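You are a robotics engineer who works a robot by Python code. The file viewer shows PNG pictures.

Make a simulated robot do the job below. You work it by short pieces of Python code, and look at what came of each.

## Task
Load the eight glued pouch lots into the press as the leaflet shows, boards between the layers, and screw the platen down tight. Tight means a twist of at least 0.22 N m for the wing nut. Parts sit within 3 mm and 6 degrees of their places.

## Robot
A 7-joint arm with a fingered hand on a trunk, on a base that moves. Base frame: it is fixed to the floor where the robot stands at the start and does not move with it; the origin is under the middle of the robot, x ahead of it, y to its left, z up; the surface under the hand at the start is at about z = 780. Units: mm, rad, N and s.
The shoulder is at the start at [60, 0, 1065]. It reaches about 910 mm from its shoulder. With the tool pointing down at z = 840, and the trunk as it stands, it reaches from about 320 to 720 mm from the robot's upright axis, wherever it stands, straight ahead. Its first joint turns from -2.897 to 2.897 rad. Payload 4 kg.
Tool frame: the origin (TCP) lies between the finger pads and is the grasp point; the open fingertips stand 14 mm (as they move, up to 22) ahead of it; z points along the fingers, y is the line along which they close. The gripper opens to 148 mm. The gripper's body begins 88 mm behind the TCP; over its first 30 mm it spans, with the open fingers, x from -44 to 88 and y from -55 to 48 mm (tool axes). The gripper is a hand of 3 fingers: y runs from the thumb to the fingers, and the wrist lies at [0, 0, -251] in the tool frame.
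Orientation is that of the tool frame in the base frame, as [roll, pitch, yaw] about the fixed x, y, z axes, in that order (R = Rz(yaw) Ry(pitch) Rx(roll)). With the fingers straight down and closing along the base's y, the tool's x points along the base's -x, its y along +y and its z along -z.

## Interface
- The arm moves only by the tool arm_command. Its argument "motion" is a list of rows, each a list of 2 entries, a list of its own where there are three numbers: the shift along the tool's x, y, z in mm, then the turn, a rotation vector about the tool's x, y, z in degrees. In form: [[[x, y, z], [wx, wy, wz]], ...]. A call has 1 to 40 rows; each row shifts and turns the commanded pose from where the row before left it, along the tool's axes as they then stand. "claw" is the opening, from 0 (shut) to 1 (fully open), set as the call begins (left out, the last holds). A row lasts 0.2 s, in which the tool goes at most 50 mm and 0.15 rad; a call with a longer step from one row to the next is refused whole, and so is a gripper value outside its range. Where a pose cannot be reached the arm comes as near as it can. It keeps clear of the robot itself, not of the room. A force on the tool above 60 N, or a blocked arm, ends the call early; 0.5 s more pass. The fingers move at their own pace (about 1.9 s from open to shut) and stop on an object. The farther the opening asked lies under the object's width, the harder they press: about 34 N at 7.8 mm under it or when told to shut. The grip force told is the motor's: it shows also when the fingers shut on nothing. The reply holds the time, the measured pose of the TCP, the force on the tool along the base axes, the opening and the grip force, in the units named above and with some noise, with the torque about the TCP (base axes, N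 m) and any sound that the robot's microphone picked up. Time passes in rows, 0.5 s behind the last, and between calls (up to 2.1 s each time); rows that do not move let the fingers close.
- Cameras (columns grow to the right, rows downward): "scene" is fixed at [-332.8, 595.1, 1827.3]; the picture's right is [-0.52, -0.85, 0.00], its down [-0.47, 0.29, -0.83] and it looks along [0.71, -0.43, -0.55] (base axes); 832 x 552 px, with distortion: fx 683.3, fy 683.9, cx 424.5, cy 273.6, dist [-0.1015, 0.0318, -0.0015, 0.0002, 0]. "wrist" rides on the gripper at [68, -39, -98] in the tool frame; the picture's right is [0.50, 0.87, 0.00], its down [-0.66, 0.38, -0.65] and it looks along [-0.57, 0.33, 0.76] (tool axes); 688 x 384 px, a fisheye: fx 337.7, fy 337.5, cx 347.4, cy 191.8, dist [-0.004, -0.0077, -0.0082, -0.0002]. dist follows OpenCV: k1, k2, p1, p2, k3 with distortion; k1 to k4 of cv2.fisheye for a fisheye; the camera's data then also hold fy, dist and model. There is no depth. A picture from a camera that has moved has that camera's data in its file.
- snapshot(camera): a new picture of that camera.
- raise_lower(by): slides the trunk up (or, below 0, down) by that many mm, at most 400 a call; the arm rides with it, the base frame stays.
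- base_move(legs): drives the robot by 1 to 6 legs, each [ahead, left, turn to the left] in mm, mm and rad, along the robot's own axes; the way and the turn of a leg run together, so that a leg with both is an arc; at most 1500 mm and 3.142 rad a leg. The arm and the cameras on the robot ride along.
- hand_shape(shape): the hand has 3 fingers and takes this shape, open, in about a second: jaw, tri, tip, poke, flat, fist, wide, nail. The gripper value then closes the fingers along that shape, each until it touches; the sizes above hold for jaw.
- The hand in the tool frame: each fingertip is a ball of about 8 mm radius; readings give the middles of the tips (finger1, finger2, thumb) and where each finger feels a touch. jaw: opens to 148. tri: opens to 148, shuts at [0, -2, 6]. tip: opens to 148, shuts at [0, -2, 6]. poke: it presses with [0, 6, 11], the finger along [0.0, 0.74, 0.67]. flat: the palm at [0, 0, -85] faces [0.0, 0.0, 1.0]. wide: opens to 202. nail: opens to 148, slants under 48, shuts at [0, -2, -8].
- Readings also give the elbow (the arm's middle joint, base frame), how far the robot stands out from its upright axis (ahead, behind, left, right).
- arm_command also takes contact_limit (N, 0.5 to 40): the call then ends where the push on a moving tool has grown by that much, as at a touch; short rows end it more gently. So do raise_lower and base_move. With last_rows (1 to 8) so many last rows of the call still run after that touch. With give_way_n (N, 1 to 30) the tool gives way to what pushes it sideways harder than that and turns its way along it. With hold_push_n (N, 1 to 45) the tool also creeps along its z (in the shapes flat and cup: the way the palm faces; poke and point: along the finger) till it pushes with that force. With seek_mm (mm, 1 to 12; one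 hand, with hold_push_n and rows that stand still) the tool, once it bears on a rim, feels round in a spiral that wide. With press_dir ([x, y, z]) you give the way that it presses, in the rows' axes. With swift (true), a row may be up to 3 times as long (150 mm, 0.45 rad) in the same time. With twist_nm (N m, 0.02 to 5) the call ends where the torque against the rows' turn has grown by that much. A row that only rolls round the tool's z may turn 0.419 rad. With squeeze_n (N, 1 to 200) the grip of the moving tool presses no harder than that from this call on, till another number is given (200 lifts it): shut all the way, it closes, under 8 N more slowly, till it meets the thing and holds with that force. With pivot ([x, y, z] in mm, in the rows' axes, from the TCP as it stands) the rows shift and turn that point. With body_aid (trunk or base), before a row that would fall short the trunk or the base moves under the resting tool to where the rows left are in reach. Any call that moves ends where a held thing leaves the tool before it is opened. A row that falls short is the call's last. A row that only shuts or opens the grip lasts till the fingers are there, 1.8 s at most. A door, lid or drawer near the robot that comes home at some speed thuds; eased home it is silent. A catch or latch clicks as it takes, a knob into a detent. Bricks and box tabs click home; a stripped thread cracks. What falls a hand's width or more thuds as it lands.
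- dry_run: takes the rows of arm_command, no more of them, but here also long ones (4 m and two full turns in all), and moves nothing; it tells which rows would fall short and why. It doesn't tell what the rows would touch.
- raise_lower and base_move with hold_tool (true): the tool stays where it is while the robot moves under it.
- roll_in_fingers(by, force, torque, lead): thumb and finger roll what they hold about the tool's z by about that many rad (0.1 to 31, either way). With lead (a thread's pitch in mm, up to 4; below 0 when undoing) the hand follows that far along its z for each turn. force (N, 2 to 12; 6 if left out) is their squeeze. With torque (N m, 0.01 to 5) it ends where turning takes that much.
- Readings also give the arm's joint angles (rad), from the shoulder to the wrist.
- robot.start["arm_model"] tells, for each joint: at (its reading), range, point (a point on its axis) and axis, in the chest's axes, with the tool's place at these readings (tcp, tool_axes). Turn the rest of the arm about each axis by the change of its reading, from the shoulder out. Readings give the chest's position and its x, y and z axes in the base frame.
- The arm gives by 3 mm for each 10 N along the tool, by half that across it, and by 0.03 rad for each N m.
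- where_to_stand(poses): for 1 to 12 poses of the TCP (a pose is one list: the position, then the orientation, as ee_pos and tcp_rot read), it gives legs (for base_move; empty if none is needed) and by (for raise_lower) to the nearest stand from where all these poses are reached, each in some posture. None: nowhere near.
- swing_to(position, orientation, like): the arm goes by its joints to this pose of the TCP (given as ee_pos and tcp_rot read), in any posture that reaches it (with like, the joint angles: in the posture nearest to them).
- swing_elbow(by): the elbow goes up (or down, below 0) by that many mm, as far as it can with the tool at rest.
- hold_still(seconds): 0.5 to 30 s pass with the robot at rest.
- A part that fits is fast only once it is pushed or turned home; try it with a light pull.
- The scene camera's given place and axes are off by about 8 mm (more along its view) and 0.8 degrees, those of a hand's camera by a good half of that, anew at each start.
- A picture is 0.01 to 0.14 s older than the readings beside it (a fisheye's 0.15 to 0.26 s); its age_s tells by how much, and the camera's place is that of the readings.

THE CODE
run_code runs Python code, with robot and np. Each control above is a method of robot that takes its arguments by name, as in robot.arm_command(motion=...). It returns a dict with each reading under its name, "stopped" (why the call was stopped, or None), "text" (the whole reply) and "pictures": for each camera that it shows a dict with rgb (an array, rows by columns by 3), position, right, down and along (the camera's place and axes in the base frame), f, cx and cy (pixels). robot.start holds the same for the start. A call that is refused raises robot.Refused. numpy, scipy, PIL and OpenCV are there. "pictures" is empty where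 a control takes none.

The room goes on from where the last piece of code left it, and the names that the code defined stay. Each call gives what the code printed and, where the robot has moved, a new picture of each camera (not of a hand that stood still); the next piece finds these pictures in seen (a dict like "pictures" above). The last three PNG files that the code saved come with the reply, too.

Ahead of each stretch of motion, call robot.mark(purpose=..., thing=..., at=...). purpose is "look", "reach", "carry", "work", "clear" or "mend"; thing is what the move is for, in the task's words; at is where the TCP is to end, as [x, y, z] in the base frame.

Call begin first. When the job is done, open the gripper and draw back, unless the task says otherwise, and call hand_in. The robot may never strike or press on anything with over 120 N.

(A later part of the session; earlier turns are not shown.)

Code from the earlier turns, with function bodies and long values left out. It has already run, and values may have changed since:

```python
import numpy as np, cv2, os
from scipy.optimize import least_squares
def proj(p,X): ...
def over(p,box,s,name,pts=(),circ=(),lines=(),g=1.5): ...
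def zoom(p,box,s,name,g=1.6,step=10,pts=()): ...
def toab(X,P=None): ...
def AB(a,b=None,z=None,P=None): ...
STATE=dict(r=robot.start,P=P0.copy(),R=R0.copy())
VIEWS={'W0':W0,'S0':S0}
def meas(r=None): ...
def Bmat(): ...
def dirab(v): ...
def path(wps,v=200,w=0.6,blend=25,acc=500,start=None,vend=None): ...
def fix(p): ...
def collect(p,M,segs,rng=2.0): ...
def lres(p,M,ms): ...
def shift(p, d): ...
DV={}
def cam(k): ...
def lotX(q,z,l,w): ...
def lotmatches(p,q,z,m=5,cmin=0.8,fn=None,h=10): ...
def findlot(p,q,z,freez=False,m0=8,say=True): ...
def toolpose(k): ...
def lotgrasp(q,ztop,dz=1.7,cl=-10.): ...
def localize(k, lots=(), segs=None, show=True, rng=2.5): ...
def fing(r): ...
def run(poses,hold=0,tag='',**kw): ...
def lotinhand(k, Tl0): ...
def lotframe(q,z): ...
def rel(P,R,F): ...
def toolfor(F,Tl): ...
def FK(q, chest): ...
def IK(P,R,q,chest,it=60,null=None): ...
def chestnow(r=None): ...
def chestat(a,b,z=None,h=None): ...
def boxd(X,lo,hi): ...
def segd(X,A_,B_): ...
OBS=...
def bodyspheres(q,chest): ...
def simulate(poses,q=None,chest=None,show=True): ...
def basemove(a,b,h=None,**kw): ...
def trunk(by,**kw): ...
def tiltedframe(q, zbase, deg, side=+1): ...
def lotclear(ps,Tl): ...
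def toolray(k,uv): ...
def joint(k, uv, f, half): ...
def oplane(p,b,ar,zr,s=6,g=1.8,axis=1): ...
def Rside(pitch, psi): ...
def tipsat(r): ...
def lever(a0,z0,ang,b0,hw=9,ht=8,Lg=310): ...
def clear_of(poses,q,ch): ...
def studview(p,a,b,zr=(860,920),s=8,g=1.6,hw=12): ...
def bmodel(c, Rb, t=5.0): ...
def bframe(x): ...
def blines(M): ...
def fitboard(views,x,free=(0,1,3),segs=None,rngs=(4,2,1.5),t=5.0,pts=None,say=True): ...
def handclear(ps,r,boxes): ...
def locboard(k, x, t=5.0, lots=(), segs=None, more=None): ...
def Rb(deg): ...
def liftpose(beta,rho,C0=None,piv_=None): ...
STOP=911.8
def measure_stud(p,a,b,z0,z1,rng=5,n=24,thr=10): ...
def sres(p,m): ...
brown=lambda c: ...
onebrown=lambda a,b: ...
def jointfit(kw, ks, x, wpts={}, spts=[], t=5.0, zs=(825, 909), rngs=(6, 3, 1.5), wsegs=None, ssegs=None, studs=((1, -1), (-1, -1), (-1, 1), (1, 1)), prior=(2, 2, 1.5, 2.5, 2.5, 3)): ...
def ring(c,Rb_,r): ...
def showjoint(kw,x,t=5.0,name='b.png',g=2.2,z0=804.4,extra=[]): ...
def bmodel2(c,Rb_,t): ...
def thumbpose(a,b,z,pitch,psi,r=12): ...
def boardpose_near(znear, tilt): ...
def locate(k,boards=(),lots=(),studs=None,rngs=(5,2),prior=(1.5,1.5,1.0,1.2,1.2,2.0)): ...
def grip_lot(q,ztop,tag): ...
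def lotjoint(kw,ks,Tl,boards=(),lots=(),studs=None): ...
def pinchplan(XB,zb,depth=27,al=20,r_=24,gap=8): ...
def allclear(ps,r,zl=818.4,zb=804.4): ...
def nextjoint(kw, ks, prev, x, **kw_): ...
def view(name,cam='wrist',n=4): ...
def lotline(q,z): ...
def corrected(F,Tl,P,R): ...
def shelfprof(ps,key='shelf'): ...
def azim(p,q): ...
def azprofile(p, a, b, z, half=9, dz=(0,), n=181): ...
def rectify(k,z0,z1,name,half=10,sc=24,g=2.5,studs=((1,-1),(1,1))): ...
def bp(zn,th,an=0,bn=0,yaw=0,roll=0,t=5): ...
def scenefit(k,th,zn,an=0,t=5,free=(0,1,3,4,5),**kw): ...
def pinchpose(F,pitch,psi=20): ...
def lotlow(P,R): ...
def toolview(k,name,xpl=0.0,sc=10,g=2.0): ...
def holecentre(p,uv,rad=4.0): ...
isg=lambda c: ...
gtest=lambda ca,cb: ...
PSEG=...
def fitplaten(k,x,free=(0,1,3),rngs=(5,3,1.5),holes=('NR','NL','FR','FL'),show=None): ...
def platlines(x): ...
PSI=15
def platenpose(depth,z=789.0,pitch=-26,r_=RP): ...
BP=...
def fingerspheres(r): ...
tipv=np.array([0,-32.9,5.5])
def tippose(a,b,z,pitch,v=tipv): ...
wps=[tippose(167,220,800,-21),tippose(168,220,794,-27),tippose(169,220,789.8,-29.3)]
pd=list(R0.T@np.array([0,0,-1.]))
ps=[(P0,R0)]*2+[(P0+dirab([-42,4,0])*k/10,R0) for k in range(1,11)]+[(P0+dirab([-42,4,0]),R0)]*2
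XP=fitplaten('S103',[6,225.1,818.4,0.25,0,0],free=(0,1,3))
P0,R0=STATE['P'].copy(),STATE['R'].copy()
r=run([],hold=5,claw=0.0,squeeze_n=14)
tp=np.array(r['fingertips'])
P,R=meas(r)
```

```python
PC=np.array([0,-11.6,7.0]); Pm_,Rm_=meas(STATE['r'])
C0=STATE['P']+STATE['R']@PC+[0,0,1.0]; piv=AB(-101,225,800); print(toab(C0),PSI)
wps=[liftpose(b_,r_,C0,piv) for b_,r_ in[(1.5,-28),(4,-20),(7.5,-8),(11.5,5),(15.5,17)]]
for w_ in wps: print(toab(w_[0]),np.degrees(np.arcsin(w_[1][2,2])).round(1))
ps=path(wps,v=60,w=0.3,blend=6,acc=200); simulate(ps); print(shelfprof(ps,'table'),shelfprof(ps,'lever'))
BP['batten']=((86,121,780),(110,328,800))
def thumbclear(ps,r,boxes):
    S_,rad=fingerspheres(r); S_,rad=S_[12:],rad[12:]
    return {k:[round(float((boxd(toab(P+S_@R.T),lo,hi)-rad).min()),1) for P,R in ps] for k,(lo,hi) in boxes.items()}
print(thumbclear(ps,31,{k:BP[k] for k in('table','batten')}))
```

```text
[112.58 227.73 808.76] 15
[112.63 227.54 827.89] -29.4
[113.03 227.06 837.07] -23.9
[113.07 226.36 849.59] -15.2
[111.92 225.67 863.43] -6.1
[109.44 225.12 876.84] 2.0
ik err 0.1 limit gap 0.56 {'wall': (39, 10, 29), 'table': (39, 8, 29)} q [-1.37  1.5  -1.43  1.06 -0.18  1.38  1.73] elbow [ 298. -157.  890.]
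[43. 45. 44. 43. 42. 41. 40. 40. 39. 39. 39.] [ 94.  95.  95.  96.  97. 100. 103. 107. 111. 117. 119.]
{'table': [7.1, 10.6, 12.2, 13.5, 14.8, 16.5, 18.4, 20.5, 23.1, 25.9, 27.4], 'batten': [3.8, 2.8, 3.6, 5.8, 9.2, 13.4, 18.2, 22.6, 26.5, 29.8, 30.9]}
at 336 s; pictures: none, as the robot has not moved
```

```python
wps=[(p_+dirab([1.0,-0.3*(i+1),0]),R_) for i,(p_,R_) in enumerate(wps)]
ps=path(wps,v=60,w=0.3,blend=6,acc=200)
robot.mark(purpose='carry',thing='green platen',at=list(wps[-1][0]))
r=run(ps,hold=3)
print(r['text'])
view('S105','scene'); view('W105')
c0=toab(piv+Rb(15.5)@(AB(XP[0],XP[1],818.4)-piv)); print(c0)
x=fitplaten('S105',[c0[0],c0[1],c0[2],0,15.5,0],free=(0,1,3,4,5),rngs=(10,6,3,1.5),show=(195,290,410,450))
```

```text
t 339.1 stop None | abz [110.64 223.96 873.8 ] err [ 0.27  0.29 -3.04] [ 0.05  0.04 -0.18] | F [-1.0, -0.3, -4.8] T [0.27, 0.33, 0.02] | w 22.8 14.1
    tips [[5.2, 1.1, 5.1], [-6.0, 1.2, 3.9], [-0.1, -29.1, 4.9]] ['mean force: [0.44, -0.11, -5.15]', 'touch: [-, [-35.3, 11.1, -54.0], [-0.2, -23.7, 5.7]]']
clock: 339.1
ee_pos: [735.1, 328.0, 873.8]
tcp_rot: [1.537, -0.069, 0.519]
wrist_force: [-1.0, -0.3, -4.8]
mean force: [0.44, -0.11, -5.15]
wrist_torque: [0.27, 0.33, 0.02]
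width: 22.8
gripper_force: 14.1
shape: jaw
fingertips: [[5.2, 1.1, 5.1], [-6.0, 1.2, 3.9], [-0.1, -29.1, 4.9]]
touch: [-, [-35.3, 11.1, -54.0], [-0.2, -23.7, 5.7]]
joint angles: [-1.372, 1.496, -1.426, 1.061, -0.187, 1.386, 1.738]
elbow: [316.3, 407.4, 890.3]
joints allow a turn about the tool's z of: [1.745, -5.061]
trunk travel left (down, up): [-305.0, 285.0]
robot x, y, heading: [157.8, 85.7, 0.007]
stands out: [607.0, 318.0, 513.0, 322.0]
chest position: [158.4, 84.0, 870.7]
chest axes: [[1.0, 0.0071, -0.0005], [-0.0071, 1.0, -0.0003], [0.0005, 0.0003, 1.0]]
[ -2.8  225.04 846.33]
platen [ -5.22 220.38 846.33   0.46  13.91  -0.03] [('cFL', 'cFR', 41, np.float64(0.0)), ('cFR', 'cNR', 14, np.float64(0.03)), ('uNL', 'uFL', 13, np.float64(-0.01)), ('uNR', 'uNL', 9, np.float64(-0.52)), ('cNL', 'cFL', 5, np.float64(0.22)), ('cNL', 'cNR', 18, np.float64(-0.04))] {'NL': array([-0.02,  0.25]), 'FR': array([ 0.12, -0.06]), 'FL': array([-0.24, -0.01])}
at 339 s; pictures: scene, wrist, a.png
```

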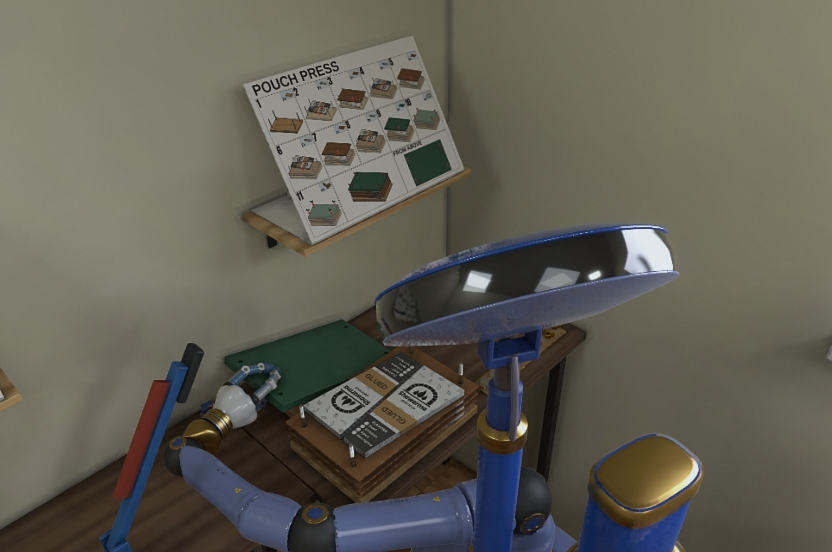

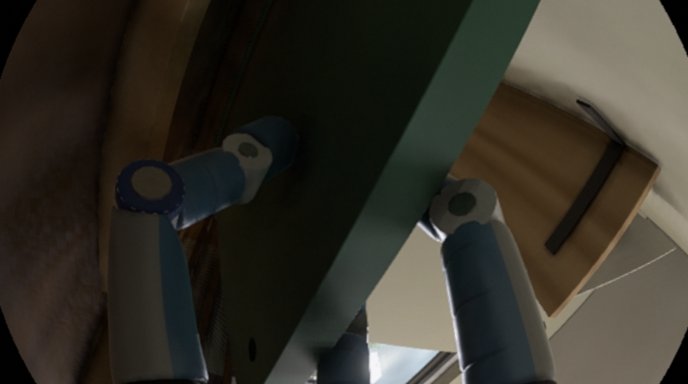

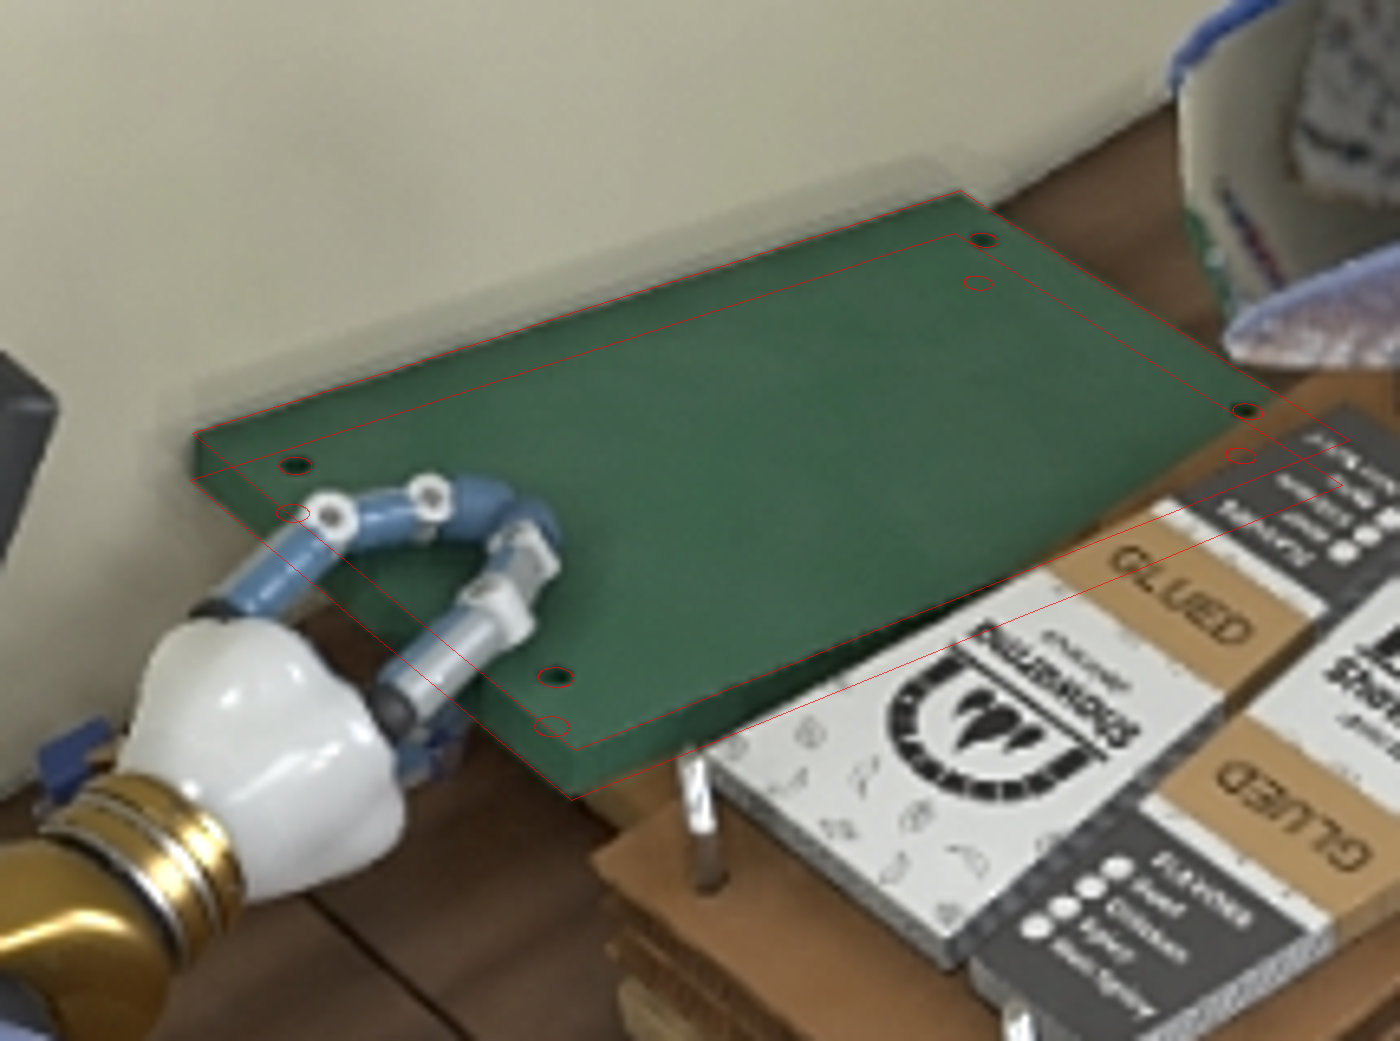

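```python
x[2]=841.5; x=fitplaten('S105',x+[-3.2,3.7,0,0,0,0],free=(0,1,3,4,5),rngs=(3,1.5))
r=run([],hold=2,claw=0.0,squeeze_n=200)
P0,R0=STATE['P'].copy(),STATE['R'].copy(); C0=P0+R0@PC
def turned(C,deg,R0): R=Rb(-deg)@R0; return C-R@PC,R
wps=[turned(C0+dirab([0,-1,10]),4,R0),turned(C0+dirab([0,-3,22]),9,R0)]
ps=path(wps,v=40,w=0.15,blend=4,acc=150); simulate(ps)
r=run(ps,hold=3)
print(r['text'])
view('S106','scene'); view('W106')
zoom(cam('S106'),(195,280,410,450),6.5,'a.png')
```

```text
platen [ -8.24 225.21 841.5    0.6   13.75   0.13] [('cFL', 'cFR', 41, np.float64(0.01)), ('cFR', 'cNR', 13, np.float64(0.08)), ('uNL', 'uFL', 13, np.float64(0.06)), ('uNR', 'uNL', 10, np.float64(-0.46)), ('cNL', 'cFL', 5, np.float64(0.14)), ('cNL', 'cNR', 17, np.float64(-0.06))] {'NL': array([-0.1 ,  0.32]), 'FR': array([ 0.02, -0.1 ]), 'FL': array([0.01, 0.01])}
 t 339.7 stop None | abz [110.23 223.95 873.7 ] err [ 0.37 -0.11 -3.14] [ 0.23  0.08 -0.05] | F [-0.1, -1.6, -5.8] T [0.3, 0.33, 0.03] | w 23.1 34.1
    tips [[4.4, 1.4, 4.2], [-4.5, 1.6, 3.1], [0.0, -27.7, 3.1]] ['mean force: [-0.34, -0.97, -5.55]', 'touch: [-, [-35.1, 10.7, -54.1], [-0.2, -24.3, 4.7]]']
ik err 0.1 limit gap 0.51 {'wall': (40, 0, 29), 'table': (33, 5, 24)} q [-1.39  1.55 -1.47  1.1  -0.27  1.37  1.72] elbow [ 302. -162.  874.]
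 t 341.8 stop None | abz [111.99 220.59 896.1 ] err [ 0.01 -0.14 -1.51] [-0.19 -0.09 -0.16] | F [0.1, 0.2, -6.9] T [0.83, 0.22, -0.01] | w 23.1 34.1
    tips [[2.3, 1.0, 4.5], [-6.0, 0.4, 4.1], [0.0, -27.7, 3.1]] ['mean force: [-0.2, -0.04, -7.84]', 'touch: [[28.5, 9.2, -31.6], [-33.7, 11.5, -54.3], [0.0, -23.8, 5.5]]']
clock: 341.8
ee_pos: [731.5, 328.4, 896.1]
tcp_rot: [1.38, -0.029, 0.527]
wrist_force: [0.1, 0.2, -6.9]
mean force: [-0.2, -0.04, -7.84]
wrist_torque: [0.83, 0.22, -0.01]
width: 23.1
gripper_force: 34.1
shape: jaw
fingertips: [[2.3, 1.0, 4.5], [-6.0, 0.4, 4.1], [0.0, -27.7, 3.1]]
touch: [[28.5, 9.2, -31.6], [-33.7, 11.5, -54.3], [0.0, -23.8, 5.5]]
joint angles: [-1.386, 1.553, -1.47, 1.089, -0.272, 1.377, 1.723]
elbow: [312.6, 409.1, 873.9]
joints allow a turn about the tool's z of: [1.745, -5.061]
trunk travel left (down, up): [-305.0, 285.0]
robot x, y, heading: [157.8, 85.7, 0.007]
stands out: [607.0, 318.0, 513.0, 322.0]
chest position: [158.6, 84.0, 870.7]
chest axes: [[1.0, 0.0071, -0.0007], [-0.0071, 1.0, -0.0004], [0.0007, 0.0004, 1.0]]
at 342 s; pictures: scene, wrist, a.png
```

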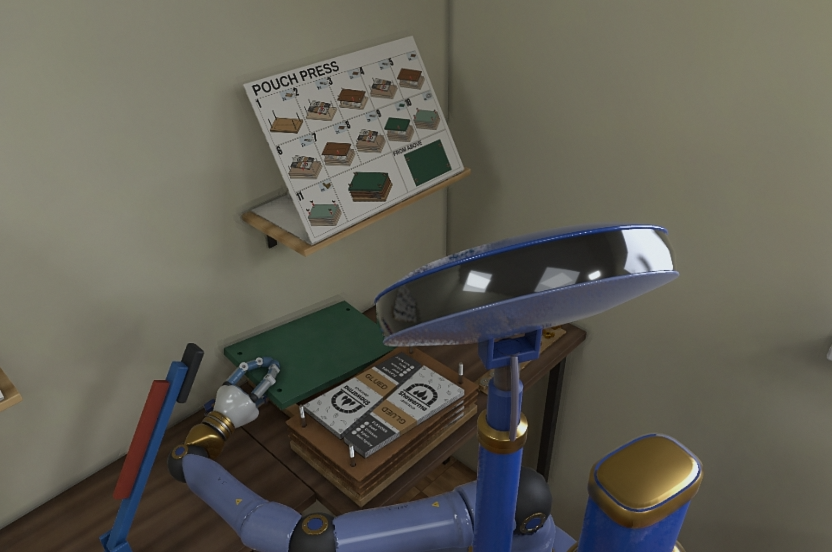

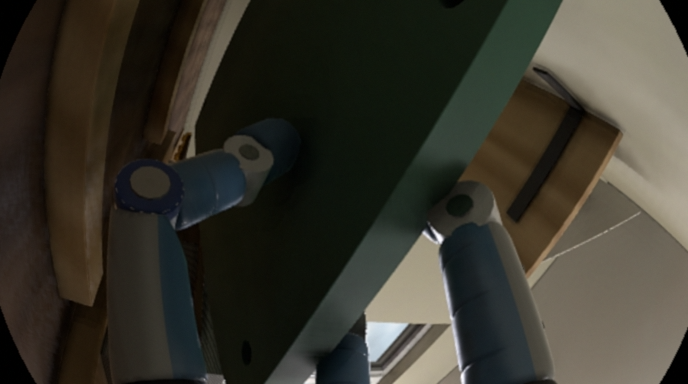

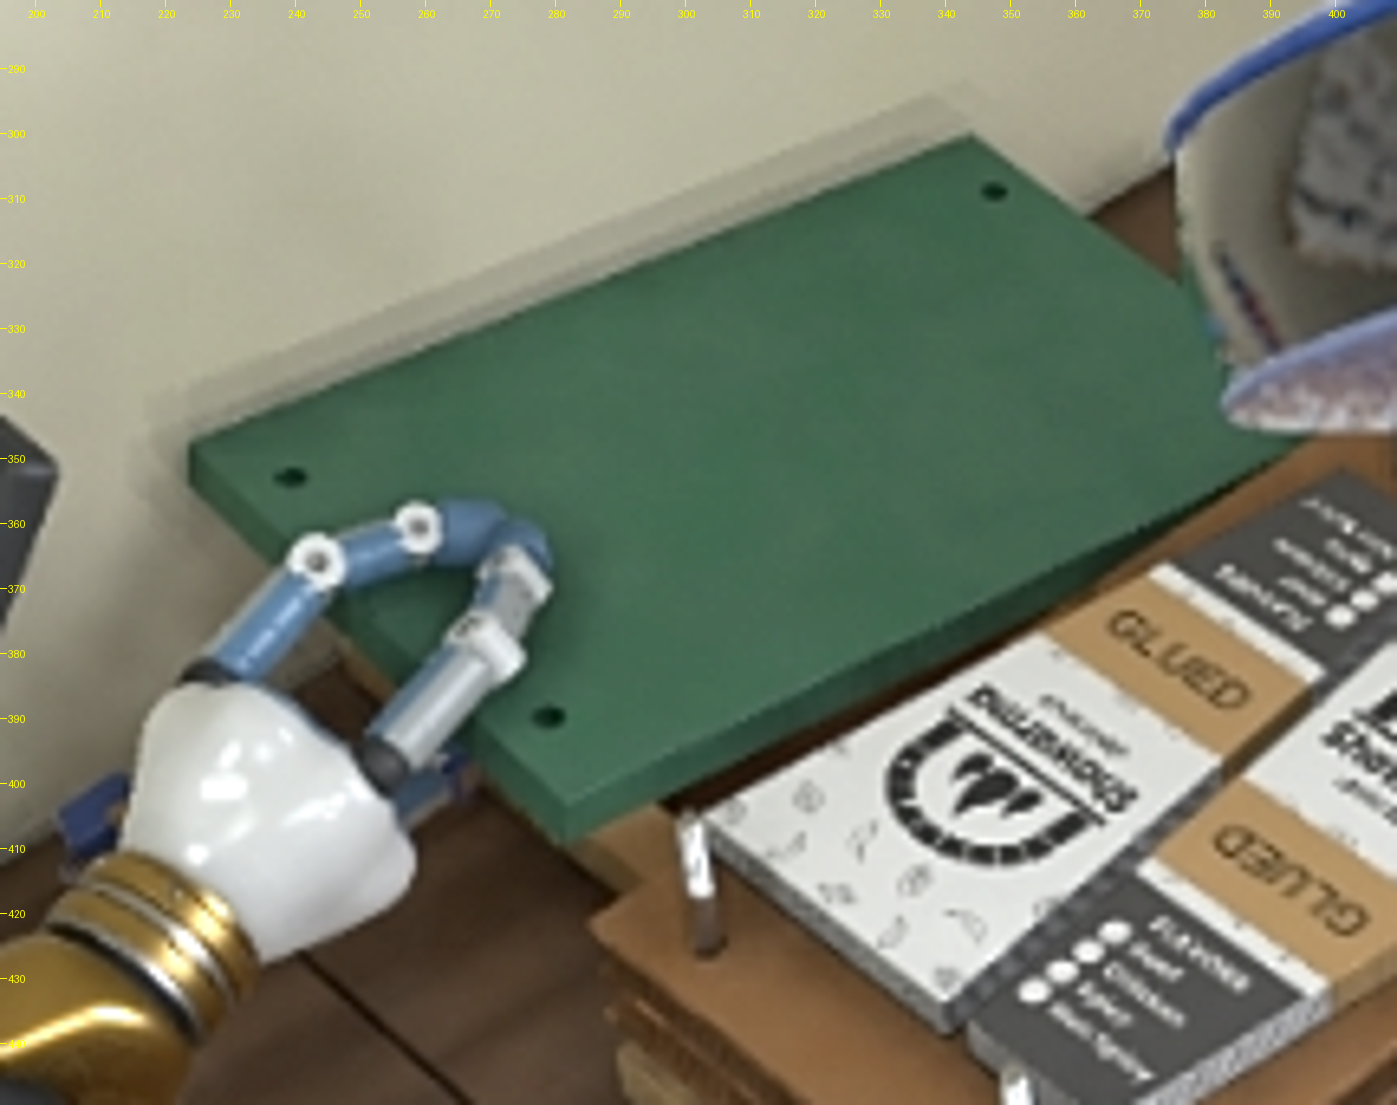

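```python
def platenfrompts(k,pts,x0,thumb=None):
    p=cam(k)
    def f(x):
        M=bmodel(*bframe(x),18); r_=(proj(p,np.array([M[j] for j in pts]))-np.array(list(pts.values()))).ravel()
        c,Rb_=bframe(x); return np.r_[r_,3*((thumb-c)@Rb_[:,2]+18+6.3)]
    return least_squares(f,x0).x
P,R=meas(r); T=P+R@np.array(r['fingertips'][2])
x=platenfrompts('S106',{'hFR':(347.5,308.8),'hFL':(239.3,352.8),'hNL':(279,389.7),'cFR':(344,300),'cFL':(223.7,348),'cNL':(281.3,402)},[-5,222,880,0,7,3],T); print(x)
x=fitplaten('S106',x,free=(0,1,3,4,5),rngs=(3,1.5))
DV['W106']=np.zeros(6); over(cam('W106'),(0,0,688,384),2.3,'a.png',lines=platlines(x),g=3.5)
c,Rb_=bframe(x); print('thumb in platen',Rb_.T@(T-c)); M=bmodel(c,Rb_,18); print({k:toab(M[k]).round(1) for k in M if k[0] in 'uc'})
```

```text
[ -8.41 217.8  877.71   1.62   8.18   3.64]
platen [ -7.57 216.8  877.71   1.67   8.4    4.51] [('cFL', 'cFR', 43, np.float64(0.0)), ('cFR', 'cNR', 12, np.float64(0.01)), ('uNL', 'uFL', 12, np.float64(-0.13)), ('uNR', 'uNL', 19, np.float64(-0.36)), ('cNL', 'cFL', 6, np.float64(0.17)), ('cNL', 'cNR', 32, np.float64(-0.12))] {'NL': array([-0.06,  0.23]), 'FR': array([ 0.02, -0.11]), 'FL': array([-0.24, -0.08])}
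thumb in platen [109.44   2.75 -24.7 ]
{'cNR': array([-166.8,  111.1,  845.7]), 'uNR': array([-164.2,  112.6,  828. ]), 'cNL': array([157.6, 116.8, 893.5]), 'uNL': array([160.2, 118.3, 875.7]), 'cFR': array([-172.8,  316.8,  861.9]), 'uFR': array([-170.2,  318.3,  844.2]), 'cFL': array([151.7, 322.5, 909.7]), 'uFL': array([154.3, 323.9, 892. ])}
at 342 s; pictures: a.png
```

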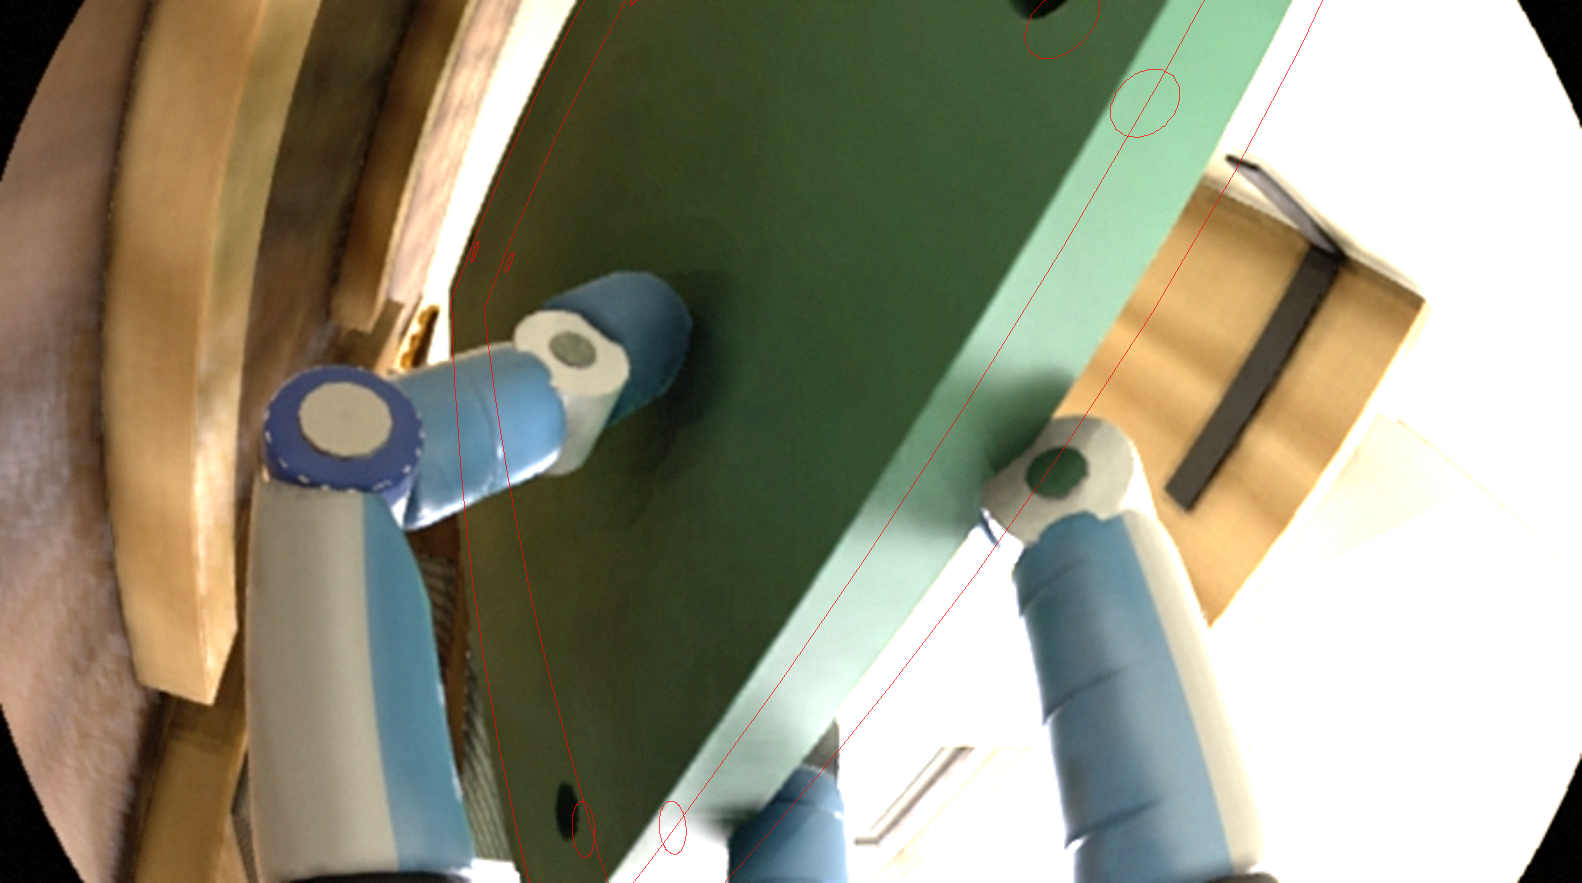

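```python
WP=[('uNL','uFL','edge',None),('cNL','cFL','edge',gtest),('uNR','uNL','edge',gtest),('uNR','uFR','edge',gtest)]
def platenjoint(kw,ks,x,wpts={},spts=[],zs=None,rngs=(6,3,1.5),prior=(1.5,1.5,1.0,2.5,2.5,3),holes=('NR','NL','FR','FL'),name='a.png',studs=((1,-1),(-1,-1),(-1,1),(1,1))):
    x=np.array(x,float); DV.setdefault(kw,np.zeros(6)); p0=fix(VIEWS[kw]); s=cam(ks)
    for it,rng in enumerate(rngs):
        M=bmodel(*bframe(x),18); p=cam(kw)
        mS=collect(s,M,PSEG,rng=min(rng,2.5)); hs={n:holecentre(s,proj(s,M['h'+n])) for n in holes}; hs={n:h for n,h in hs.items() if h is not None}
        mW=collect(p,M,WP,rng=rng) if it or not wpts else []
        mT=np.concatenate([measure_stud(p,i*146.8,j*70,*zs,rng=rng) for i,j in studs]) if zs and (it or not spts) else np.zeros((0,7))
        def f(y):
            M=bmodel(*bframe(y[:6]),18); p=shift(p0,y[6:]); r=[lres(s,M,mS)/0.5,lres(p,M,mW)/1.2,sres(p,mT)/0.5,y[6:]/prior]+[(proj(s,M['h'+n])-h)/0.15 for n,h in hs.items()]
            if wpts: r.append((proj(p,np.array([M[j] for j in wpts]))-np.array(list(wpts.values()))).ravel()/0.5)
            if spts: r.append((proj(p,np.array([a for a,b in spts]))-np.array([b for a,b in spts])).ravel()/0.5)
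            return np.concatenate(r)
        sol=least_squares(f,np.r_[x,DV[kw]],loss='soft_l1',f_scale=2,x_scale='jac'); x=sol.x[:6]; DV[kw]=sol.x[6:]
    M=bmodel(*bframe(x),18); p=cam(kw)
    print('platen',x,'D',DV[kw],[(m[0],m[1],len(m[2]),float(np.median(lres(p,M,[m])).round(2))) for m in mW],len(mT),{n:(proj(s,M['h'+n])-h).round(2).tolist() for n,h in hs.items()})
    print({n:(toab(M['g'+n])-[i*146.8,j*70,0]).round(1).tolist() for n,(i,j) in dict(NR=(-1,-1),NL=(1,-1),FR=(-1,1),FL=(1,1)).items()})
    Ls=platlines(x)
    for i in(-1,1):
        for j in(-1,1): Ls+=[[AB(i*146.8,j*70,861),AB(i*146.8,j*70,STOP)],ring(AB(i*146.8,j*70,STOP-1),Bmat(),4)]
    over(p,(0,0,688,384),2.3,name,lines=Ls,g=3.2); return x
x=platenjoint('W106','S106',x+[-2.7,3,-4,0,0,0],wpts={'gNL':(246.3,352.5),'uNR':(195.5,126)})
c,Rb_=bframe(x); print('thumb in platen',Rb_.T@(T-c)); M=bmodel(c,Rb_,18); print({k:toab(M[k]).round(1).tolist() for k in M if k[0] in 'uc'})
```

```text
platen [ -9.23 219.42 875.13   1.77   8.31   4.61] D [-0.17 -0.31 -0.18  0.17 -0.49 -0.88] [('uNL', 'uFL', 47, -0.2), ('cNL', 'cFL', 15, 0.4)] 0 {'NL': [-0.14, 0.24], 'FR': [0.0, -0.1], 'FL': [-0.1, -0.11]}
{'NR': [-2.9, 218.4, 830.6], 'NL': [-6.1, 224.0, 872.9], 'FR': [-7.2, 217.8, 841.9], 'FL': [-10.4, 223.4, 884.1]}
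thumb in platen [111.45   0.07 -21.99]
{'cNR': [-168.3, 113.5, 843.2], 'uNR': [-165.7, 115.0, 825.5], 'cNL': [156.2, 119.7, 890.5], 'uNL': [158.8, 121.2, 872.7], 'cFR': [-174.7, 319.1, 859.8], 'uFR': [-172.1, 320.6, 842.0], 'cFL': [149.8, 325.4, 907.0], 'uFL': [152.4, 326.9, 889.3]}
at 342 s; pictures: a.png
```

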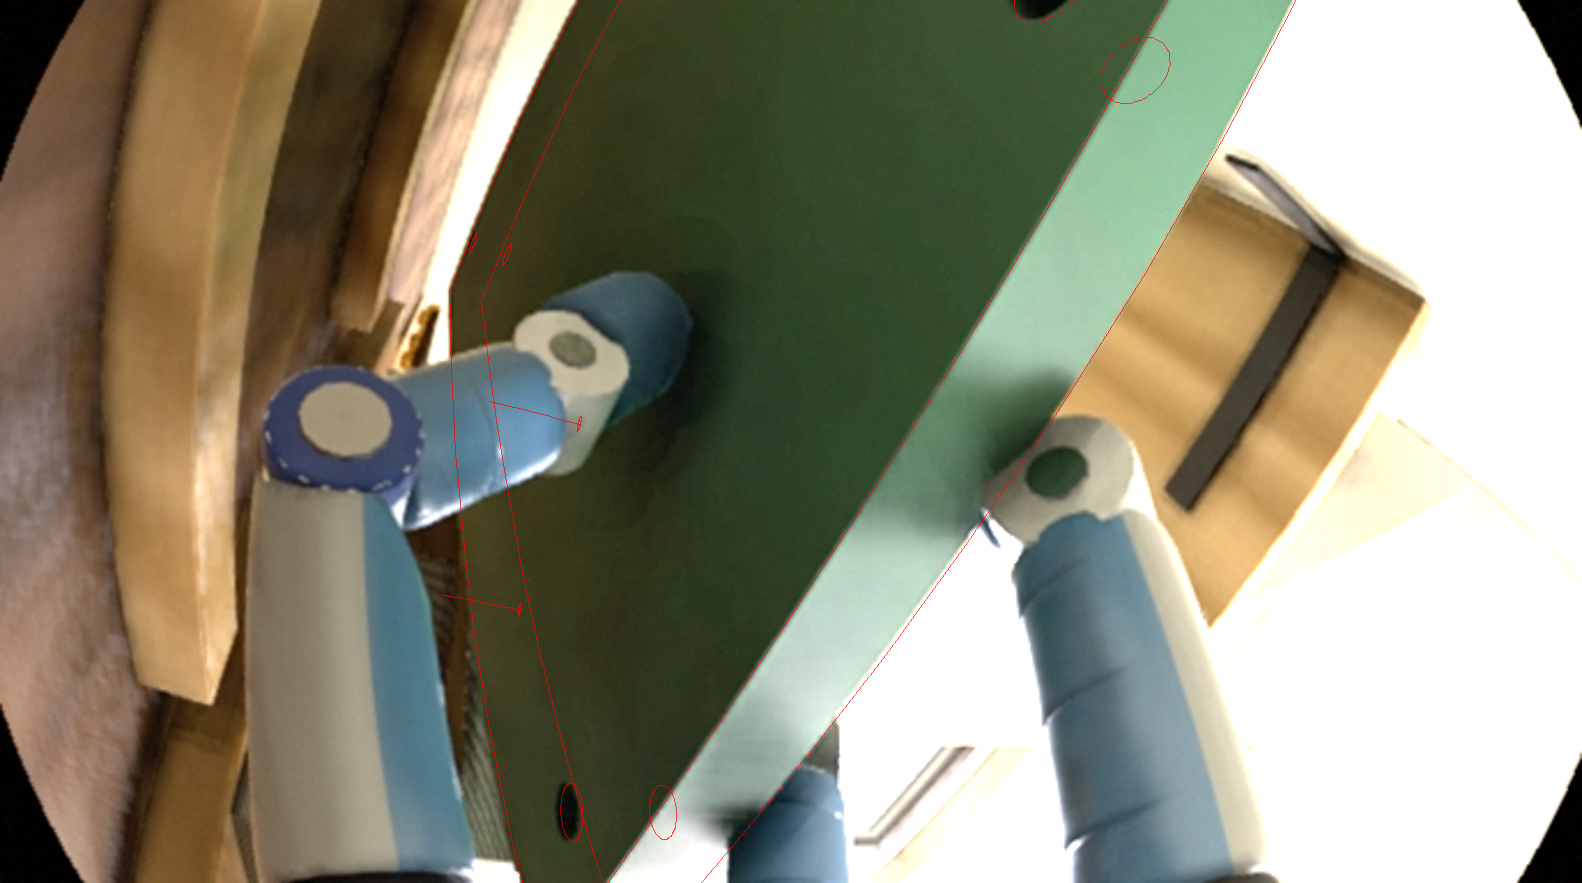

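```python
toolview('W106','a.png',9.0,g=2.5)
TB=rel(STATE['P'],STATE['R'],bframe(x))
W=[[0,217,905,1,5,2.5],[28,212,946,0,0,0],[60,165,949,0,0,0],[60,25,949,0,0,0],[30,0,948,0,0,0],[0,0,947,0,0,0]]
wps=[toolfor(bframe(w_),TB) for w_ in W]
for w_ in wps: print(toab(w_[0]),np.degrees(np.arcsin(w_[1][2,2])).round(1))
ps=path(wps,v=90,w=0.25,blend=15,acc=150); simulate(ps); print(len(ps))
B3={'layer':((-122,-101,842),(123,101,875.3)),'b3':((-164,-104,780),(165,104,861.3))}
allclear(ps,29,zl=875.3,zb=861.3); print(thumbclear(ps[-5:],29,B3))
def platclear(ps):
    g=np.stack(np.meshgrid(np.linspace(-164,164,42),np.linspace(-103,103,27),[-18.]),-1).reshape(-1,3); out=[]
    for P,R in ps:
        X=toab(P+(TB[0]+g@TB[1].T)@R.T); out.append((round(float(OBS['studs'](X).min())),round(float(boxd(X,*B3['b3']).min())),round(float(329-X[:,1].max()))))
    return out
print(platclear(ps))
for zn,th_ in[(929,0),(927,3),(925,6),(924,8),(922,8)]:
    print(zn,th_,thumbclear([toolfor(bp(zn,th_,t=18),TB)],29,B3))
```

```text
[122.44 217.72 920.52] 13.3
[151.32 211.26 950.84] 17.3
[183.32 164.26 953.84] 17.3
[183.32  24.26 953.84] 17.3
[153.32  -0.74 952.84] 17.3
[123.32  -0.74 951.84] 17.3
ik err 0.2 limit gap 0.51 {'wall': (44, 0, 29), 'table': (35, 0, 24), 'lever': (54, 9, 24), 'sealer': (55, 8, 24), 'studs': (37, 20, 28)} q [-2.12  1.5  -1.54  1.96 -0.4   1.2   1.66] elbow [ 346. -399.  893.]
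21
min studs/board/lots/table [17. 13. 14. 45.]
{'layer': [51.8, 41.7, 28.6, 18.6, 13.9], 'b3': [25.9, 16.9, 13.5, 13.1, 12.9]}
[(41, 11, 3), (40, 10, 5), (38, 18, 7), (37, 43, 11), (35, 62, 17), (27, 68, 29), (18, 69, 44), (17, 69, 59), (17, 70, 76), (17, 70, 94), (17, 70, 112), (17, 70, 130), (17, 70, 148), (17, 70, 166), (18, 70, 184), (17, 70, 200), (17, 69, 213), (16, 69, 223), (16, 68, 226), (15, 68, 226), (15, 68, 226)]
929 0 {'layer': [13.9], 'b3': [12.9]}
927 3 {'layer': [15.3], 'b3': [11.0]}
925 6 {'layer': [15.7], 'b3': [9.1]}
924 8 {'layer': [15.6], 'b3': [8.3]}
922 8 {'layer': [14.3], 'b3': [6.3]}
at 342 s; pictures: a.png
```

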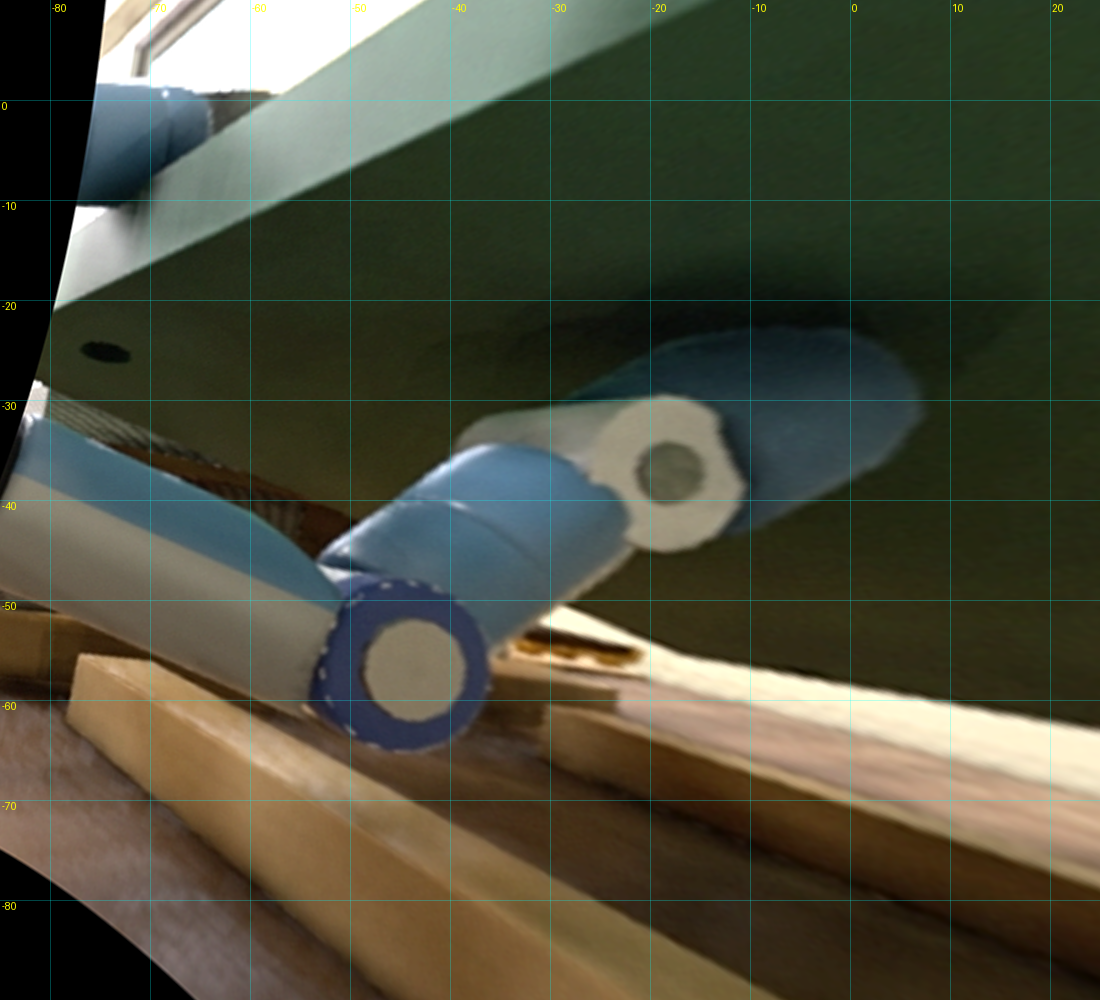

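```python
W=[[0,217,905,1,5,2.5],[28,210,946,0,0,0],[50,185,949,0,0,0]]
wps=[toolfor(bframe(w_),TB) for w_ in W]
ps=path(wps,v=70,w=0.22,blend=15,acc=150)
r=run(ps,hold=3)
view('S107','scene'); view('W107')
x=platenjoint('W107','S107',[50,185,949,0,0,0],rngs=(8,5,3,1.5))
```

```text
t 344.2 stop None | abz [172.81 184.07 951.6 ] err [-0.05 -0.54 -2.24] [-0.08  0.1   0.04] | F [0.2, 0.5, -8.0] T [0.92, 0.23, -0.01] | w 23.8 33.6
    tips [[2.3, 1.0, 4.5], [-6.0, 0.4, 4.1], [0.0, -27.7, 3.1]] ['mean force: [-0.29, 0.14, -7.77]', 'touch: [[28.9, 9.4, -30.8], [-34.0, 10.5, -53.7], [-0.6, -24.5, 4.6]]']
platen [ 50.66 185.59 948.78  -0.49   0.09  -0.47] D [-0.05  0.13 -0.53 -0.52  1.46 -2.14] [('uNL', 'uFL', 47, -0.01), ('cNL', 'cFL', 15, 0.06)] 0 {'NL': [-0.02, 0.02], 'FR': [0.03, -0.13], 'FL': [-0.22, -0.07]}
{'NR': [50.1, 186.7, 931.1], 'NL': [50.0, 184.2, 931.6], 'FR': [51.3, 186.6, 930.0], 'FL': [51.2, 184.1, 930.4]}
at 344 s; pictures: scene, wrist, a.png
```

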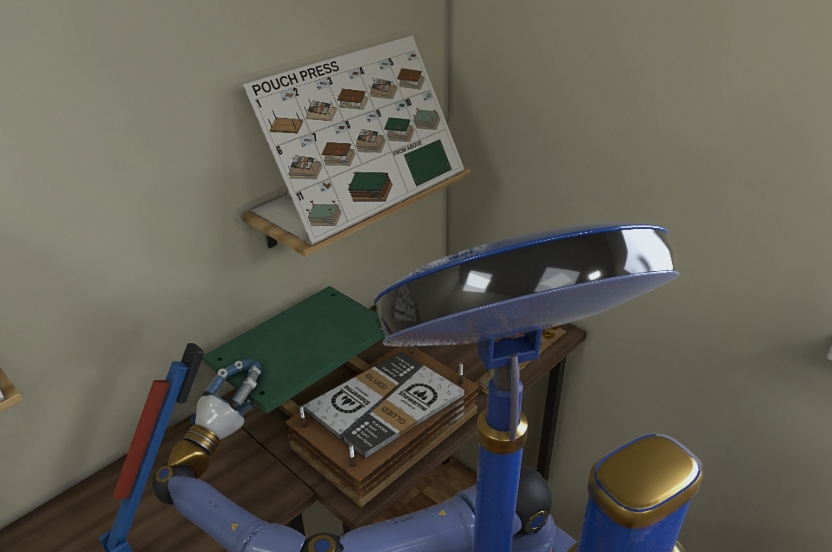

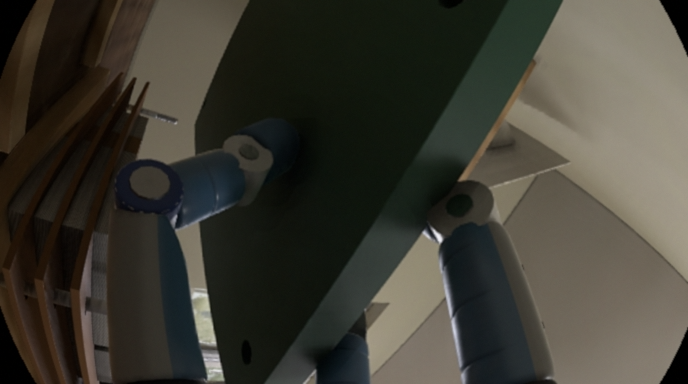

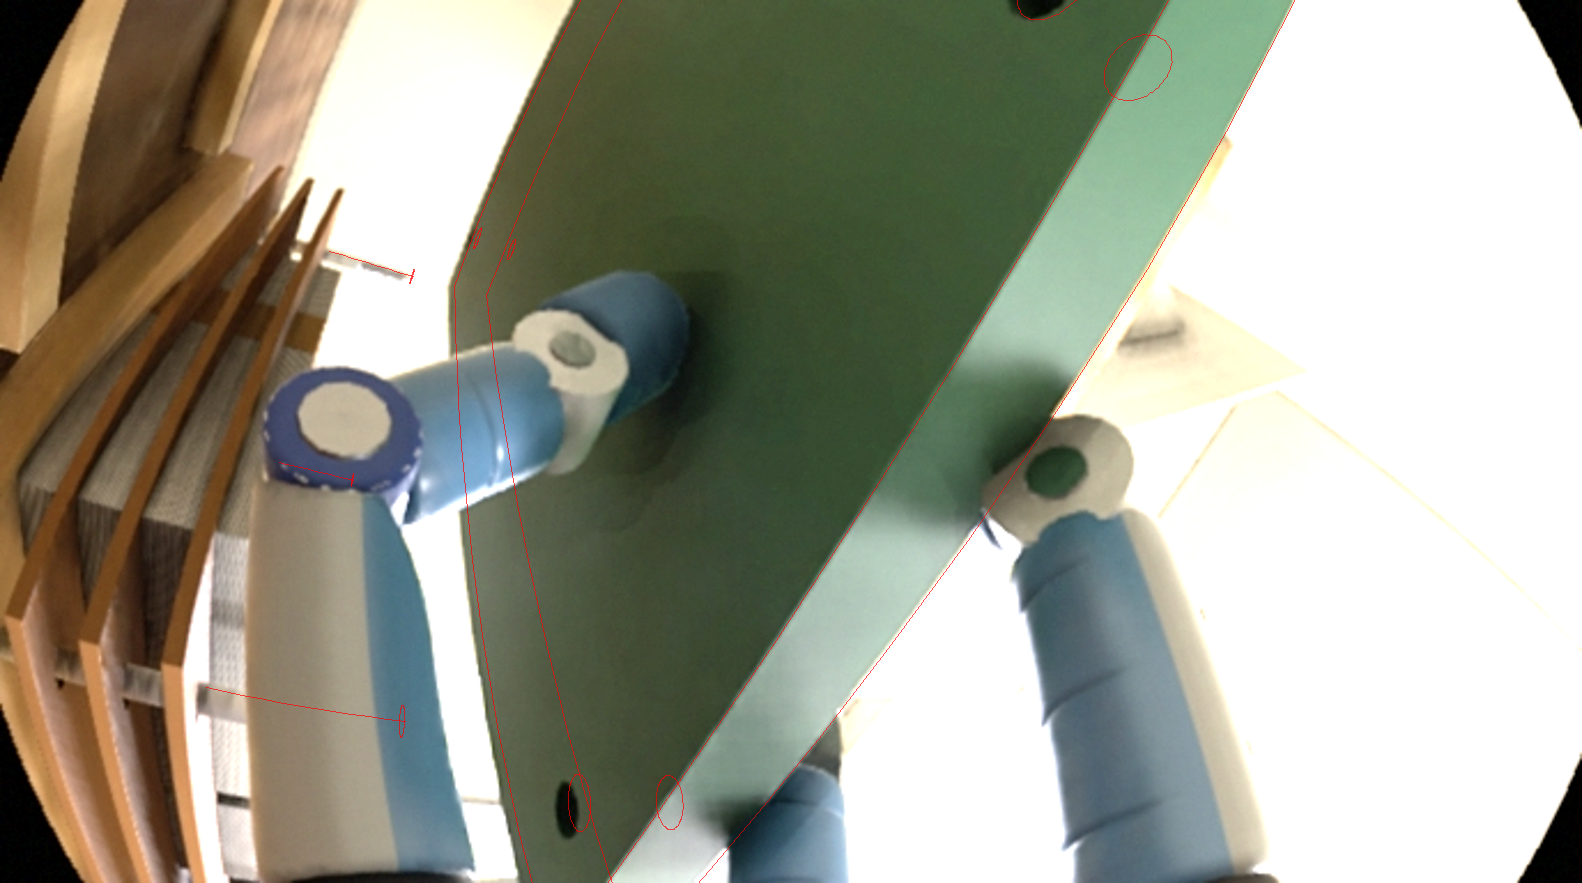

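```python
WP=[('uNL','uFL','edge',None),('cNL','cFL','edge',gtest),('uNR','uNL','edge',None),('uNR','uFR','edge',None)]
wp={'gNL':(246.2,351.8),'uNR':(195.0,124.7)}
x=platenjoint('W107','S107',x,wpts=wp,spts=[(AB(-146.8,70,STOP),(177,120.3))],rngs=(4,3,1.5))
TB=rel(STATE['P'],STATE['R'],bframe(x))
W=[[60,140,949,0,0,0],[60,25,948,0,0,0],[30,0,945,0,0,0],[0,0,942,0,0,0]]
wps=[toolfor(bframe(w_),TB) for w_ in W]
ps=path(wps,v=90,w=0.25,blend=15,acc=150); allclear(ps,30,zl=875.3,zb=861.3); print(platclear(ps)[-4:])
r=run(ps,hold=4)
view('S108','scene'); view('W108')
x=platenjoint('W108','S108',[0,0,942,0,0,0],wpts=wp,zs=(865,908),rngs=(5,3,1.5))
zoom(cam('S108'),(260,310,500,500),6,'b.png')
```

```text
platen [ 50.4  186.05 948.29  -0.4    0.04  -0.44] D [ 0.02 -2.58  1.34 -3.23  2.43  1.87] [('uNL', 'uFL', 25, -0.46), ('cNL', 'cFL', 14, 0.33), ('uNR', 'uNL', 51, -0.19), ('uNR', 'uFR', 45, -0.05)] 0 {'NL': [-0.12, 0.06], 'FR': [0.1, -0.13], 'FL': [-0.2, -0.1]}
{'NR': [50.0, 187.0, 930.7], 'NL': [49.9, 184.9, 930.9], 'FR': [51.0, 186.9, 929.6], 'FL': [50.8, 184.8, 929.9]}
min studs/board/lots/table [15.  8. 12. 74.]
[(13, 66, 223), (12, 64, 226), (11, 63, 226), (10, 63, 226)]
 t 348.9 stop None | abz [122.16  -1.72 946.  ] err [-0.52 -0.95 -1.44] [-0.38  0.13  0.13] | F [0.0, -0.7, -8.2] T [0.9, 0.24, 0.0] | w 23.7 33.8
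    tips [[2.3, 1.0, 4.5], [-6.0, 0.4, 4.1], [0.0, -27.7, 3.1]] ['mean force: [-0.42, -0.08, -7.78]', 'touch: [[29.8, 8.7, -31.2], [-34.0, 11.3, -54.2], [-0.5, -24.0, 4.0]]']
platen [  0.75  -0.41 942.39  -0.13  -0.01  -0.11] D [ 0.17 -1.59 -1.01 -3.71 -2.03  0.24] [('uNL', 'uFL', 46, -0.24), ('cNL', 'cFL', 9, 1.12), ('uNR', 'uNL', 51, -0.04), ('uNR', 'uFR', 45, 0.1)] 20 {'NR': [-0.03, -0.04], 'NL': [-0.04, 0.19], 'FL': [-0.2, -0.07]}
{'NR': [0.6, -0.1, 924.5], 'NL': [0.5, -0.7, 924.5], 'FR': [0.9, -0.2, 924.3], 'FL': [0.8, -0.8, 924.2]}
at 349 s; pictures: scene, wrist, a.png, b.png
```

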